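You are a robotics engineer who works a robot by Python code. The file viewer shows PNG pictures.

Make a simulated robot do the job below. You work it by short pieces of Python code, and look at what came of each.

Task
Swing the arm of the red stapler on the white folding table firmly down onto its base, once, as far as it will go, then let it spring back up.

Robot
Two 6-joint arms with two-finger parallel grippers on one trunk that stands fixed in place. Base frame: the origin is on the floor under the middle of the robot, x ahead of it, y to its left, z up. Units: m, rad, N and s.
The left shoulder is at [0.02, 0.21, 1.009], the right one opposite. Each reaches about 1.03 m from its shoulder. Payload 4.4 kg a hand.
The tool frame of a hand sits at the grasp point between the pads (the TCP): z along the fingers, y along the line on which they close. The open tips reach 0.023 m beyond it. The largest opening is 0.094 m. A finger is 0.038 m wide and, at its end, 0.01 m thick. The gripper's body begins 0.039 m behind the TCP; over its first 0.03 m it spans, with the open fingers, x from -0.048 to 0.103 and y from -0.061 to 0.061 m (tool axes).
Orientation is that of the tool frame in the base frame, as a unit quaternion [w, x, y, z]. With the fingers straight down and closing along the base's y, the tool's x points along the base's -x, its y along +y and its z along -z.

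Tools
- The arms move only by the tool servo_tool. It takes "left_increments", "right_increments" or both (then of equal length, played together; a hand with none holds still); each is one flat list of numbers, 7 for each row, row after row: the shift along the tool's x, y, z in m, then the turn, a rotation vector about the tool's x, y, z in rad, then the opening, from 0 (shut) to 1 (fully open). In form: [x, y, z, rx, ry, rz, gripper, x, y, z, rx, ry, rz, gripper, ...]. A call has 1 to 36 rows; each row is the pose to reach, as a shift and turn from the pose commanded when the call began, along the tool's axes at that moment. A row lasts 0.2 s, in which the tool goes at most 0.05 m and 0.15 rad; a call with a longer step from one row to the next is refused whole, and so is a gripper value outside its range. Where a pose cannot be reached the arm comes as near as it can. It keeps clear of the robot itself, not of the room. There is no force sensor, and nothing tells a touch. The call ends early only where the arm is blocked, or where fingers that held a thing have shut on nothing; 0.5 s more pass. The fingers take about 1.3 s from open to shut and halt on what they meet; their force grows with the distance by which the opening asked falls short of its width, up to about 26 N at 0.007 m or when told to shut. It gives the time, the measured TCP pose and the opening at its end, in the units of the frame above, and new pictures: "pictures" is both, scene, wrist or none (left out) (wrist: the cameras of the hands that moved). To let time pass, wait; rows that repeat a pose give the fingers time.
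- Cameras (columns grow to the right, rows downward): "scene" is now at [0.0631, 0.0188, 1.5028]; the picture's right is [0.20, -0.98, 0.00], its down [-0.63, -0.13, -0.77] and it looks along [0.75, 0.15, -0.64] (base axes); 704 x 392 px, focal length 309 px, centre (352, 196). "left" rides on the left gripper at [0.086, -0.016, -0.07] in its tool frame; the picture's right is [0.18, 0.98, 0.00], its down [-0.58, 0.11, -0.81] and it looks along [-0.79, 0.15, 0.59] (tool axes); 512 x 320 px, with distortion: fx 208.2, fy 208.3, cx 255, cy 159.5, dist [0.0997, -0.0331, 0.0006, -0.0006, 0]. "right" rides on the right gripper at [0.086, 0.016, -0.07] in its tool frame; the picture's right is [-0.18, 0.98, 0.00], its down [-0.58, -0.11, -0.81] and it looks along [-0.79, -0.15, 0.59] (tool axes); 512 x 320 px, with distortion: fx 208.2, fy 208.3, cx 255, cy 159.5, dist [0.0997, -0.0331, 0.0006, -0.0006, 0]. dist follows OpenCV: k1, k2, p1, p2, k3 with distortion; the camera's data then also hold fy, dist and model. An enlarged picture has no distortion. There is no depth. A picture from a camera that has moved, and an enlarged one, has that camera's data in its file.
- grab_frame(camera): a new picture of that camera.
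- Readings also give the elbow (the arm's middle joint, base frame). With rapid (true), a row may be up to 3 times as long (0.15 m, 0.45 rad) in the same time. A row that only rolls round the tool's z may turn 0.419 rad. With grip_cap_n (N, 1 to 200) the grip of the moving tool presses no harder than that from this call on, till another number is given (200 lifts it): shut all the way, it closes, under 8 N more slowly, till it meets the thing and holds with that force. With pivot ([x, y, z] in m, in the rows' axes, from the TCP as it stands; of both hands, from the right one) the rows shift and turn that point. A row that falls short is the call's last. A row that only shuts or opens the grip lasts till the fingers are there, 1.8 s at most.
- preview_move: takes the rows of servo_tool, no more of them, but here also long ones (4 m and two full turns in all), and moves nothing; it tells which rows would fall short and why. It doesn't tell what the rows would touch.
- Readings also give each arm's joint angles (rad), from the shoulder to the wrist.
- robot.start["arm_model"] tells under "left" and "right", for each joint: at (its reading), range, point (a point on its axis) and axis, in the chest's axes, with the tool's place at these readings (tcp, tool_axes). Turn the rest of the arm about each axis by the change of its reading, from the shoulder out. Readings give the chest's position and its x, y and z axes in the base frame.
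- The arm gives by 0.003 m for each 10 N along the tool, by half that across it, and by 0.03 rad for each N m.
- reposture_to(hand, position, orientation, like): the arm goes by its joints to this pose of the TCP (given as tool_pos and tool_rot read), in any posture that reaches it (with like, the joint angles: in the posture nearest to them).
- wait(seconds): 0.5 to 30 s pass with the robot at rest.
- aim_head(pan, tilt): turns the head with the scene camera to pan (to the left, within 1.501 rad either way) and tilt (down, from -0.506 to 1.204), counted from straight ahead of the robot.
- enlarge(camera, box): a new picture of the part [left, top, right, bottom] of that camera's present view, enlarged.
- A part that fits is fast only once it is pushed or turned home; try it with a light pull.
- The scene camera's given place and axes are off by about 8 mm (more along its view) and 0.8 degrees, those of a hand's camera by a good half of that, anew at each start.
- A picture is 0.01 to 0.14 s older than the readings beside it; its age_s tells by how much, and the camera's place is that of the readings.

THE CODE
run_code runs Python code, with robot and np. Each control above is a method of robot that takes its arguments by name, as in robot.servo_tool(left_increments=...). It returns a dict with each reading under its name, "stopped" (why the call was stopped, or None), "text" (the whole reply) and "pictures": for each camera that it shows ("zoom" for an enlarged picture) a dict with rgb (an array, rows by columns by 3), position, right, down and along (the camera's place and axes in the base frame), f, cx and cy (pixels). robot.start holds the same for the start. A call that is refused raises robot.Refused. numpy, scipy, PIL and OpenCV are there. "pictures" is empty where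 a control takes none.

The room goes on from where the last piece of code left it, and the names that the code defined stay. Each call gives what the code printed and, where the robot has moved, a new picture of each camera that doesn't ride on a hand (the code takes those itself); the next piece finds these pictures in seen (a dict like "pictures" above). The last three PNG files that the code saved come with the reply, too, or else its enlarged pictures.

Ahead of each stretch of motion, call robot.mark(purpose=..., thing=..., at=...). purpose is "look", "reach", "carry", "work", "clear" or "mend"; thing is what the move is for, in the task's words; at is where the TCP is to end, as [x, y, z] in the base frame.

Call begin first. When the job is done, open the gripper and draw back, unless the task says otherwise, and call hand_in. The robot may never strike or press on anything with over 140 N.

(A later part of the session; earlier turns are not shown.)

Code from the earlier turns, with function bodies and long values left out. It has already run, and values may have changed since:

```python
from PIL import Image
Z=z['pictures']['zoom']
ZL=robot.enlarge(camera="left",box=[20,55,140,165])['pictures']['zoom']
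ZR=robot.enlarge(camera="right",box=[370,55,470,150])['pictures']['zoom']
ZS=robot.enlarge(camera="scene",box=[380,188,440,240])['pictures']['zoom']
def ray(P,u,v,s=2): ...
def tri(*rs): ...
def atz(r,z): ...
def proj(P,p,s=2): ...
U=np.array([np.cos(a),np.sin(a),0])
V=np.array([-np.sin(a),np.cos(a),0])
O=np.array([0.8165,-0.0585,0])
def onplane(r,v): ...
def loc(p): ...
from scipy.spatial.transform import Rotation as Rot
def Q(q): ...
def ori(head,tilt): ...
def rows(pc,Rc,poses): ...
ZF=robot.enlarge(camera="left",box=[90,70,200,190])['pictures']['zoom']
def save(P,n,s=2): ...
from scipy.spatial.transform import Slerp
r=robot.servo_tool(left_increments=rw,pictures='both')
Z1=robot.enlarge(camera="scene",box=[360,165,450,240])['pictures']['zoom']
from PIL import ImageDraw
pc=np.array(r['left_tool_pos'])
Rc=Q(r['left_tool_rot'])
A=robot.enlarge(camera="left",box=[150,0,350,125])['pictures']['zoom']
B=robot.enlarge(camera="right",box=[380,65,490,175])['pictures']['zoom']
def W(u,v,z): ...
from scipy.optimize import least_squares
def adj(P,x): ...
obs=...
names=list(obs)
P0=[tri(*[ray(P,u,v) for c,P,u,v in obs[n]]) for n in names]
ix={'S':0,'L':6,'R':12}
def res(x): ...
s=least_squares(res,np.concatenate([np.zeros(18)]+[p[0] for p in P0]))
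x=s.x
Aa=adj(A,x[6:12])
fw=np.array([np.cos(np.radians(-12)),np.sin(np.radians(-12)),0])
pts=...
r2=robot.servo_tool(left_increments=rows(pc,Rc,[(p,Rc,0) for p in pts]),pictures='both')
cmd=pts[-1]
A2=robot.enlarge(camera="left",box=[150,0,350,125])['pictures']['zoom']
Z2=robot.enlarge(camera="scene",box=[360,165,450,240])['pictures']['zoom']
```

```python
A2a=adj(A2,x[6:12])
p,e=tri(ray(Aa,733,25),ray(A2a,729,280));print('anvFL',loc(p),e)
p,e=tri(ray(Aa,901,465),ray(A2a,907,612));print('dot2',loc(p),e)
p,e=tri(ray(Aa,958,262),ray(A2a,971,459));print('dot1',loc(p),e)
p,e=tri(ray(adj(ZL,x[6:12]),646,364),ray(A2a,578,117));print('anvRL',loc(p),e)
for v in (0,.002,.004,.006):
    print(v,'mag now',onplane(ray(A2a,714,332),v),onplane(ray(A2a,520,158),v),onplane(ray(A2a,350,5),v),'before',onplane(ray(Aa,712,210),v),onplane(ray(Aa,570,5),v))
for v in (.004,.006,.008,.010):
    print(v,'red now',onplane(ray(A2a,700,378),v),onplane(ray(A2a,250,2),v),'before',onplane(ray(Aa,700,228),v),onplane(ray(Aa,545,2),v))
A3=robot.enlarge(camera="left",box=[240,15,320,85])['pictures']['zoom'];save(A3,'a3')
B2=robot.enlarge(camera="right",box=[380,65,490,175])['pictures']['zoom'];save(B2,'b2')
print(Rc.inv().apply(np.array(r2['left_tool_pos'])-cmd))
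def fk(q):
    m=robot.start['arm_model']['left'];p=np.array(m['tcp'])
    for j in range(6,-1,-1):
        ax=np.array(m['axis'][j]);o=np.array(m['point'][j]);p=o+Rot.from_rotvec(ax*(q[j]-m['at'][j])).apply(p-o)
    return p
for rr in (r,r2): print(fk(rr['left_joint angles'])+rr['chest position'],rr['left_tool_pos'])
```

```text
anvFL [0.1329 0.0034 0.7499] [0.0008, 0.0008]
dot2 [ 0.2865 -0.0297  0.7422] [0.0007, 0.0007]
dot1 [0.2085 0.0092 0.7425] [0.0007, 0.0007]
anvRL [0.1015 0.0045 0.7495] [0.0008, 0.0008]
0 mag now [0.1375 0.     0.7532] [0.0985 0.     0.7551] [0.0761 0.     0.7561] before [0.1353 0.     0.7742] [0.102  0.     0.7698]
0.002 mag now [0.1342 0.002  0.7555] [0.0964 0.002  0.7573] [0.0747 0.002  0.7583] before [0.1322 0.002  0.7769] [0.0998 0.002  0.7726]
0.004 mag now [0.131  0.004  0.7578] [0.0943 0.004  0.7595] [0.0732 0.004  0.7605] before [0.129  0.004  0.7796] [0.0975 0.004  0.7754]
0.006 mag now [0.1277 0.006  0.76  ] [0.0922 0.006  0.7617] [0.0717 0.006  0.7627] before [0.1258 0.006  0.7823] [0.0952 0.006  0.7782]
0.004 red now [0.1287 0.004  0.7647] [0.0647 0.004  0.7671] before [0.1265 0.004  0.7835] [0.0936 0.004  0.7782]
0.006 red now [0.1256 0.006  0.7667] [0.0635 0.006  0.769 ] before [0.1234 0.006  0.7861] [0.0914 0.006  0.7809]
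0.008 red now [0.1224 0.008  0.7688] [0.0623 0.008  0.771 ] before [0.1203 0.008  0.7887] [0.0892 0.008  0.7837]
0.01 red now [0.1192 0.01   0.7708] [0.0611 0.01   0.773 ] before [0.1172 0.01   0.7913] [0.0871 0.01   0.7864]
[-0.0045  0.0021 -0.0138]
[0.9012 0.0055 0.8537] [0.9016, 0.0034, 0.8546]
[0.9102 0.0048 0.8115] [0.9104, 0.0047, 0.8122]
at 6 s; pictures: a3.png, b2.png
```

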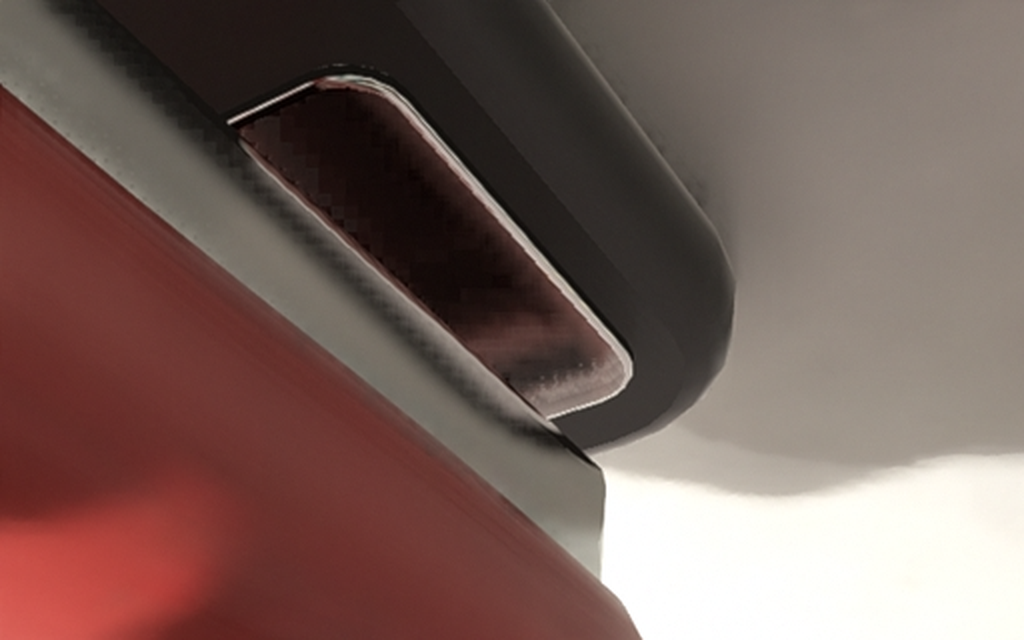

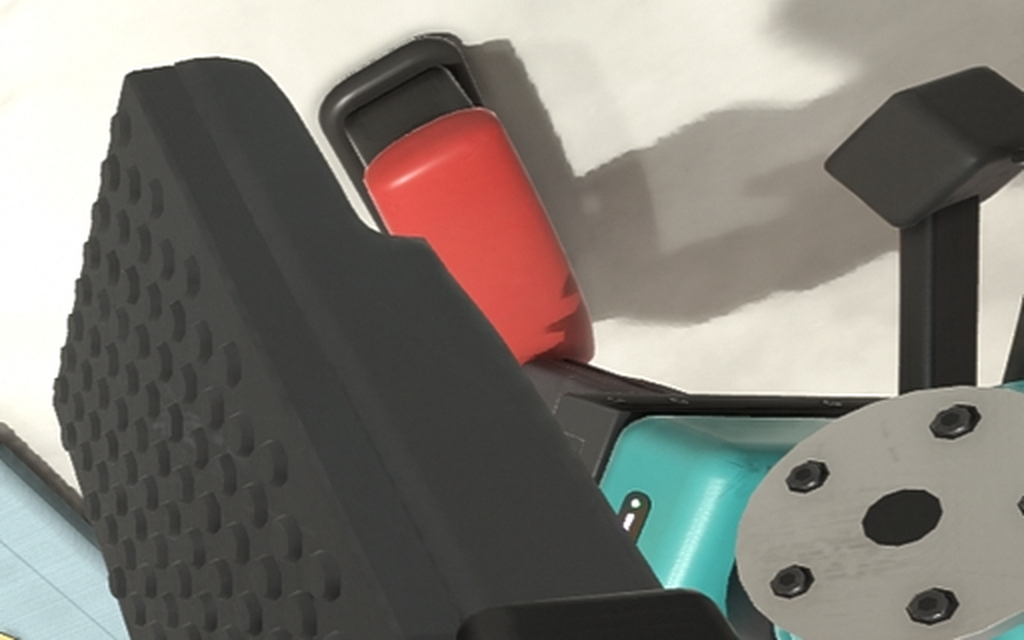

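```python
dn=np.array([0,0,-1.])+.2*fw
pts=[cmd+dn*k for k in (.0025,.005,.007)]
robot.mark(purpose='work',thing='arm of the red stapler',at=[float(v) for v in pts[-1]])
r3=robot.servo_tool(left_increments=rows(cmd,Rc,[(p,Rc,0) for p in pts]),pictures='wrist');print(r3['stopped'],r3['text'])
cmd=pts[-1];print('cmd',cmd,'err',np.array(r3['left_tool_pos'])-cmd)
A4=robot.enlarge(camera="left",box=[150,0,350,125])['pictures']['zoom'];save(A4,'a4')
A5=robot.enlarge(camera="left",box=[240,15,320,85])['pictures']['zoom'];save(A5,'a5')
```

```text
None t: 6.5
left_tool_pos: [0.9124, 0.0041, 0.8122]
left_tool_rot: [0.255, 0.1, 0.961, -0.029]
left_finger_gap: 0.0
left_joint angles: [-0.269, 1.41, 0.0, 0.754, -0.592, 0.609, 0.396]
left_elbow: [0.4705, 0.1046, 1.0858]
right_tool_pos: [0.6343, -0.2859, 1.0151]
right_tool_rot: [0.001, 0.0, 1.0, -0.001]
right_finger_gap: 0.0938
right_joint angles: [-0.091, 0.552, 0.0, 1.703, -0.428, 0.965, 0.351]
right_elbow: [0.2984, -0.317, 1.3719]
left joints allow a turn about the tool's z of: [3.316, -2.618]
chest position: [-0.0006, 0.0005, 1.008]
chest axes: [[1.0, 0.0002, 0.0008], [-0.0002, 1.0, 0.0], [-0.0008, 0.0, 1.0]]
head pan, tilt: [0.199, 0.696]
cmd [0.9142 0.0017 0.791 ] err [-0.0018  0.0024  0.0212]
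at 7 s; pictures: scene, a4.png, a5.png
```

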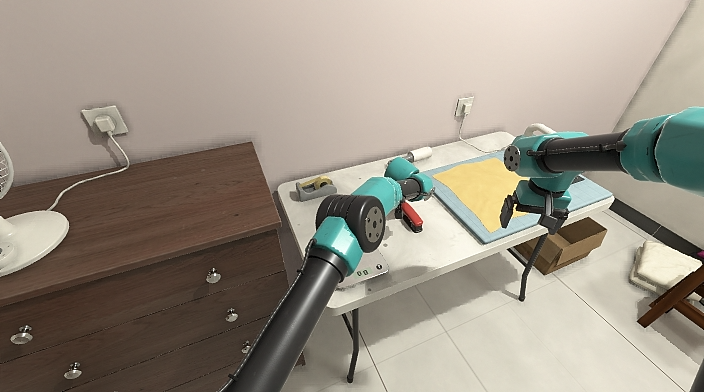

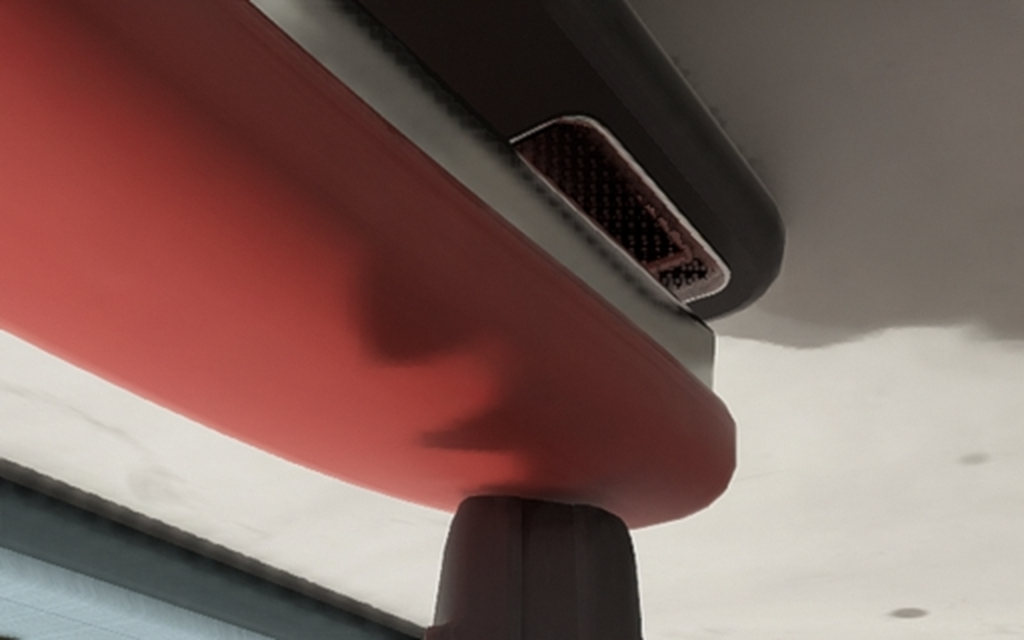

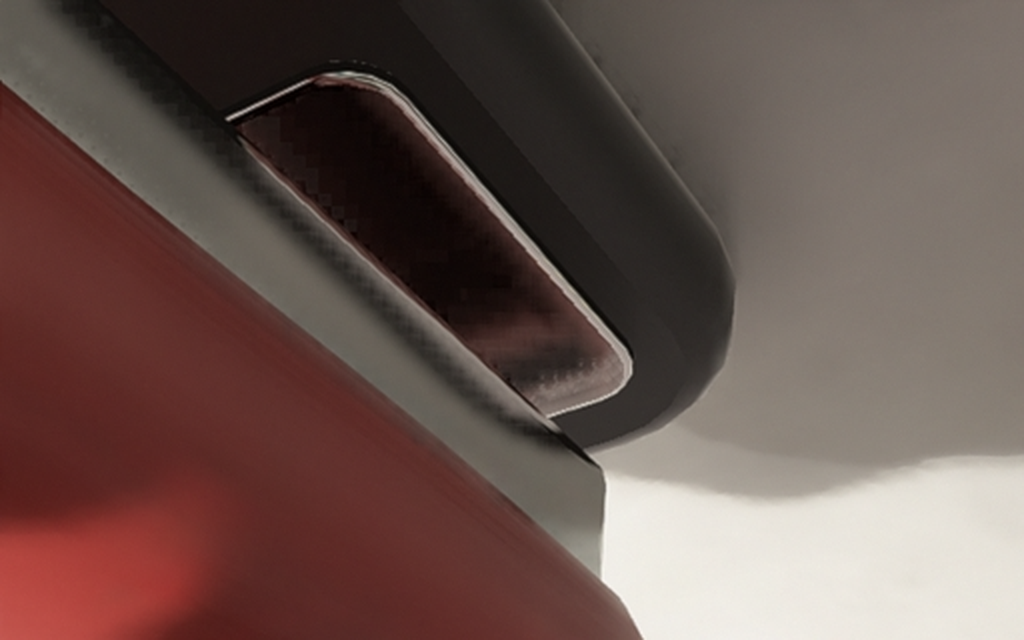

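```python
import cv2
def g(P): return cv2.GaussianBlur(cv2.cvtColor(P['rgb'],cv2.COLOR_RGB2GRAY).astype(np.float32),(0,0),1)
def shift(a,b,box):
    m=np.zeros(a.shape,np.uint8);m[box[1]:box[3],box[0]:box[2]]=1
    w=np.eye(2,3,dtype=np.float32);cc,w=cv2.findTransformECC(a,b,w,cv2.MOTION_TRANSLATION,(3,100,1e-6),m,1);return w[:,2],cc
print('anvil',shift(g(A3),g(A5),(285,160,330,205)),'mag',shift(g(A3),g(A5),(265,240,325,315)))
Image.fromarray(ZL['rgb'][150:270,230:370]).resize((1120,960),Image.BICUBIC).save('d.png')
Image.fromarray(ZS['rgb'][50:200,215:335]).resize((840,1050),Image.BICUBIC).save('e.png')
Image.fromarray(A['rgb'][0:200,250:410]).resize((800,1000),Image.BICUBIC).save('f.png')
```

```text
anvil (array([ 0.0006, -0.7863], dtype=float32), 0.9987376030809867) mag (array([ 0.0793, -0.4065], dtype=float32), 0.9985172891950495)
at 7 s; pictures: d.png, e.png, f.png
```

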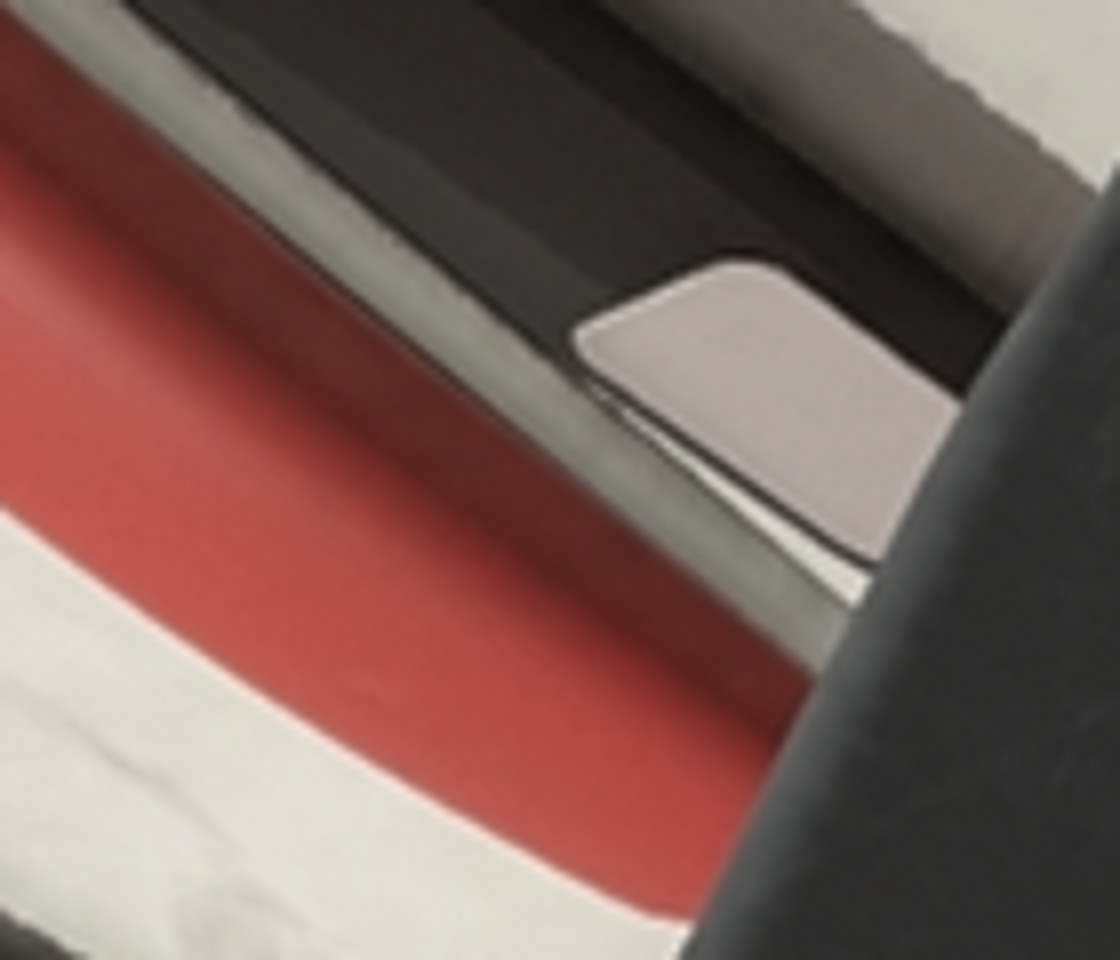

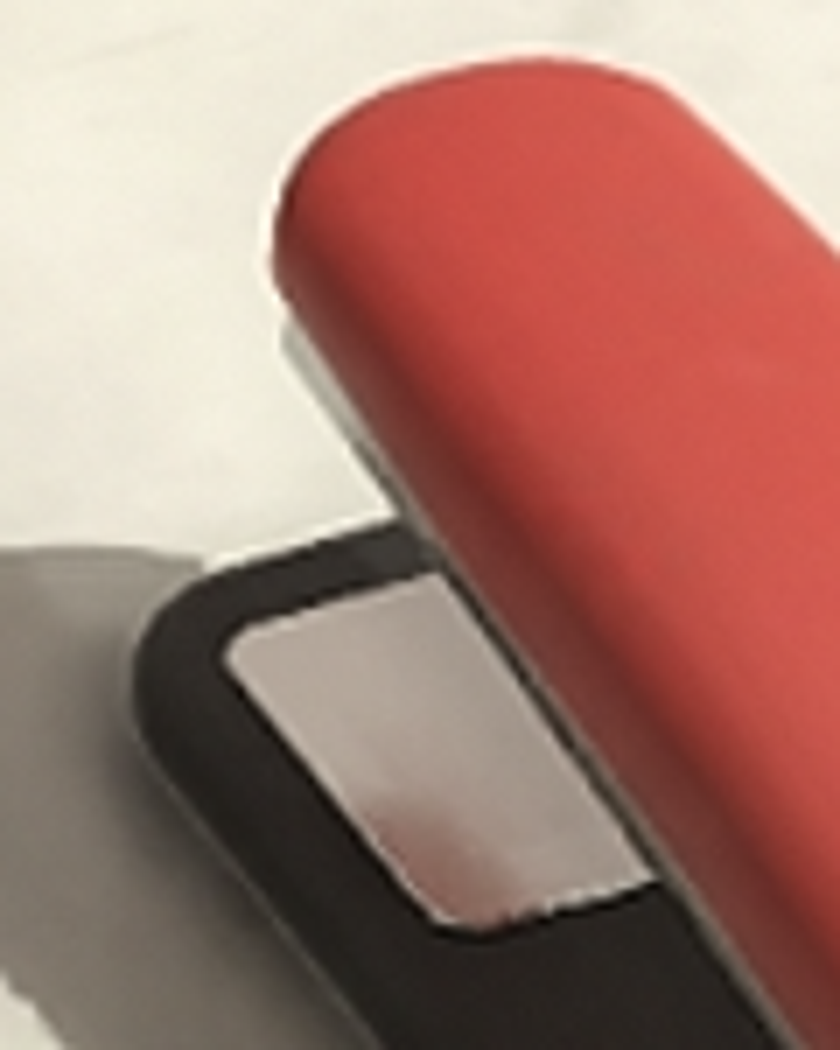

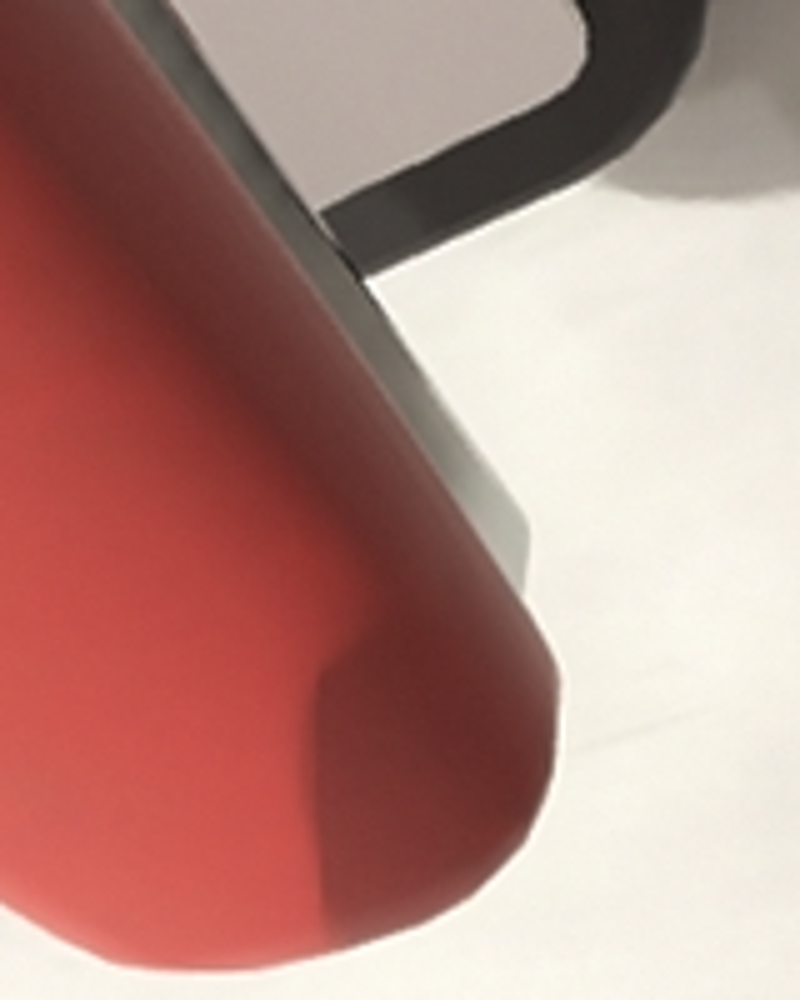

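```python
ZLa=adj(ZL,x[6:12])
def cr(P,u,v,x0,y0,k): return ray(P,x0+(u+.5)/k-.5,y0+(v+.5)/k-.5,1)
za=.7497
print('anvil edge ZL',[loc(atz(cr(ZLa,u,v,230,150,8),za)) for u,v in((800,282),(960,403),(600,378),(870,560),(650,296))])
print('anvil edge A',loc(atz(cr(Aa,576,0,250,0,5),za)),loc(atz(cr(Aa,430,155,250,0,5),za)))
print('anvil edge A2',[loc(atz(ray(A2a,u,v),za)) for u,v in((605,130),(725,265),(535,131),(700,299))])
for v in (-.004,-.002,0,.002,.004):
    def zat(rs,u=.115):
        a,b=[onplane(q,v) for q in rs];return a[2]+(b[2]-a[2])*(u-a[0])/(b[0]-a[0])
    print(v,round(zat([cr(ZLa,860,603,230,150,8),cr(ZLa,620,415,230,150,8)]),4),round(zat([cr(Aa,172,0,250,0,5),cr(Aa,528,518,250,0,5)]),4),'gap now',round(zat([ray(A2a,512,145),ray(A2a,712,328)],.134)-za,4))
```

```text
anvil edge ZL [array([0.1049, 0.0077, 0.7497]), array([0.1215, 0.0075, 0.7497]), array([ 0.1052, -0.0199,  0.7497]), array([ 0.1323, -0.0188,  0.7497]), array([ 0.1003, -0.0062,  0.7497])]
anvil edge A [0.1289 0.0042 0.7497] [ 0.1336 -0.0076  0.7497]
anvil edge A2 [array([0.1051, 0.0051, 0.7497]), array([0.1306, 0.005 , 0.7497]), array([ 0.1015, -0.0011,  0.7497]), array([ 0.1352, -0.001 ,  0.7497])]
-0.004 0.7651 0.7649 gap now -0.0009
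-0.002 0.7667 0.768 gap now 0.0013
0 0.7683 0.7712 gap now 0.0034
0.002 0.7699 0.7743 gap now 0.0055
0.004 0.7715 0.7775 gap now 0.0077
at 7 s; pictures: none, as the robot has not moved
```

```python
E=np.array([.78,.09,.99]);R2=ori(-8,18);sl=Slerp([0,1],Rot.concatenate([Rc,R2]))
poses=[(p,Rc,0) for p in [cmd-dn*.005,cmd-dn*.013,W(.1107,-.005,.812),W(.1088,-.005,.821),W(.107,-.005,.832),W(.107,-.005,.848)]]
s0=poses[-1][0];c=s0+[0,0,.07]
for k,t in enumerate([.17,.35,.52,.67,.8,.9,.97,1]):
    poses.append(((1-t)**2*s0+2*t*(1-t)*c+t*t*E,sl(t),min(1,(k+1)/7)))
rw=rows(cmd,Rc,poses)
robot.mark(purpose='clear',thing='arm of the red stapler',at=[float(v) for v in E])
r4=robot.servo_tool(left_increments=rw,pictures='both');print(r4['stopped'],r4['text'])
ZE=robot.enlarge(camera="scene",box=[380,188,440,240])['pictures']['zoom'];save(ZE,'ze')
BE=robot.enlarge(camera="right",box=[370,55,470,150])['pictures']['zoom'];save(BE,'be')
```

```text
None t: 9.7
left_tool_pos: [0.7805, 0.0913, 0.9914]
left_tool_rot: [0.159, 0.071, 0.985, -0.011]
left_finger_gap: 0.0939
left_joint angles: [-0.3, 0.86, 0.0, 1.384, -0.562, 0.747, 0.487]
left_elbow: [0.3856, 0.1977, 1.3014]
right_tool_pos: [0.6343, -0.2845, 1.0146]
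right_tool_rot: [0.0, 0.0, 1.0, -0.001]
right_finger_gap: 0.0938
right_joint angles: [-0.091, 0.552, 0.0, 1.702, -0.428, 0.965, 0.351]
right_elbow: [0.2984, -0.317, 1.3719]
left joints allow a turn about the tool's z of: [3.491, -2.443]
chest position: [-0.0003, -0.0009, 1.0083]
chest axes: [[1.0, 0.0, 0.0], [0.0, 1.0, 0.0], [0.0, 0.0, 1.0]]
head pan, tilt: [0.199, 0.696]
at 10 s; pictures: scene, ze.png, be.png
```

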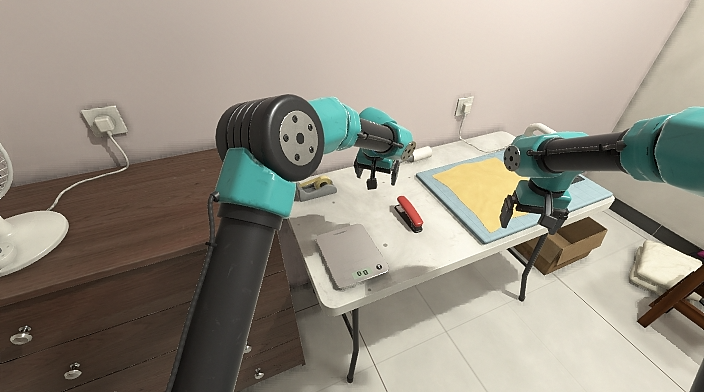

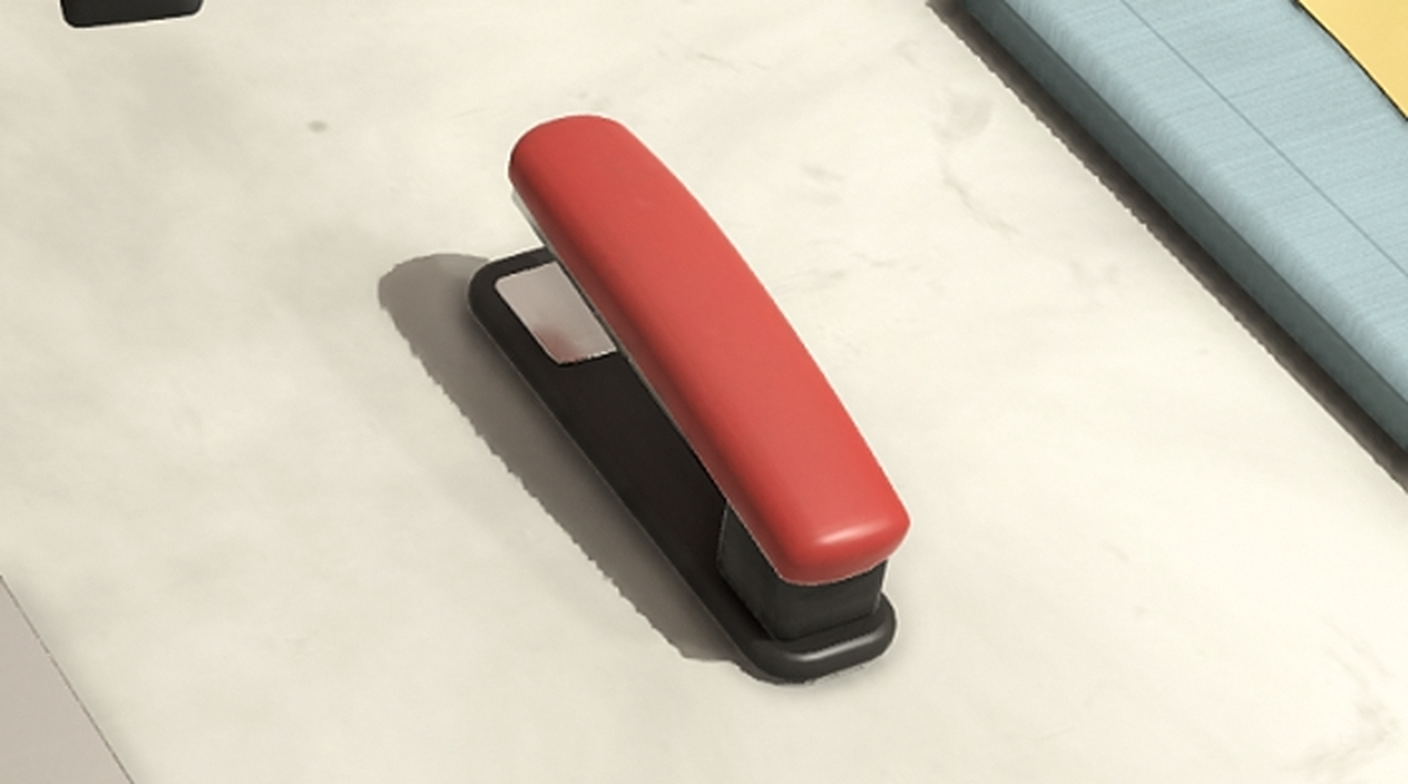

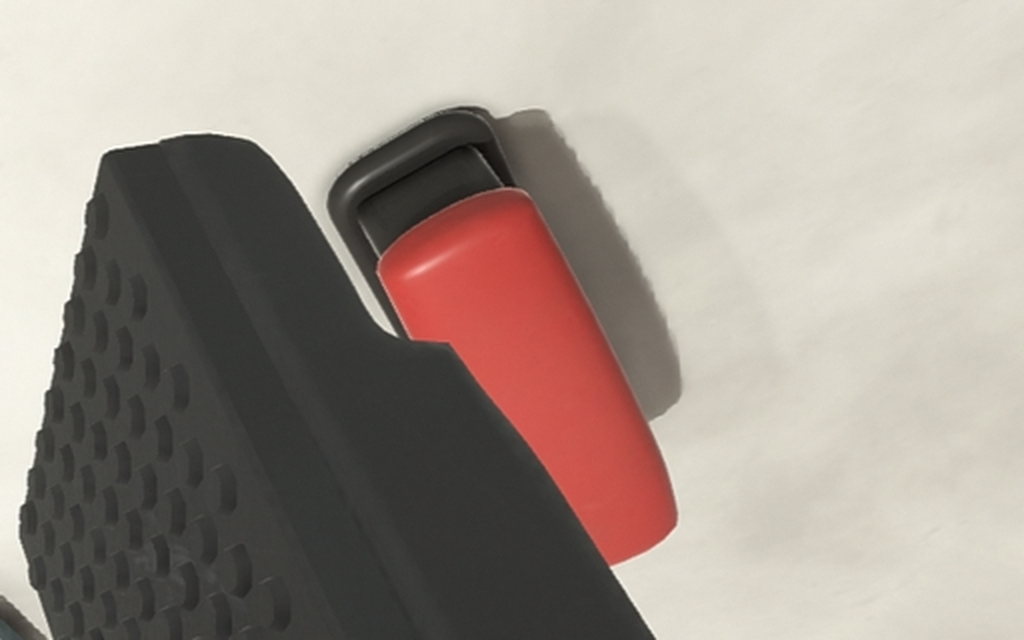

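Request:
hand_in()

```text
Handed in.
```

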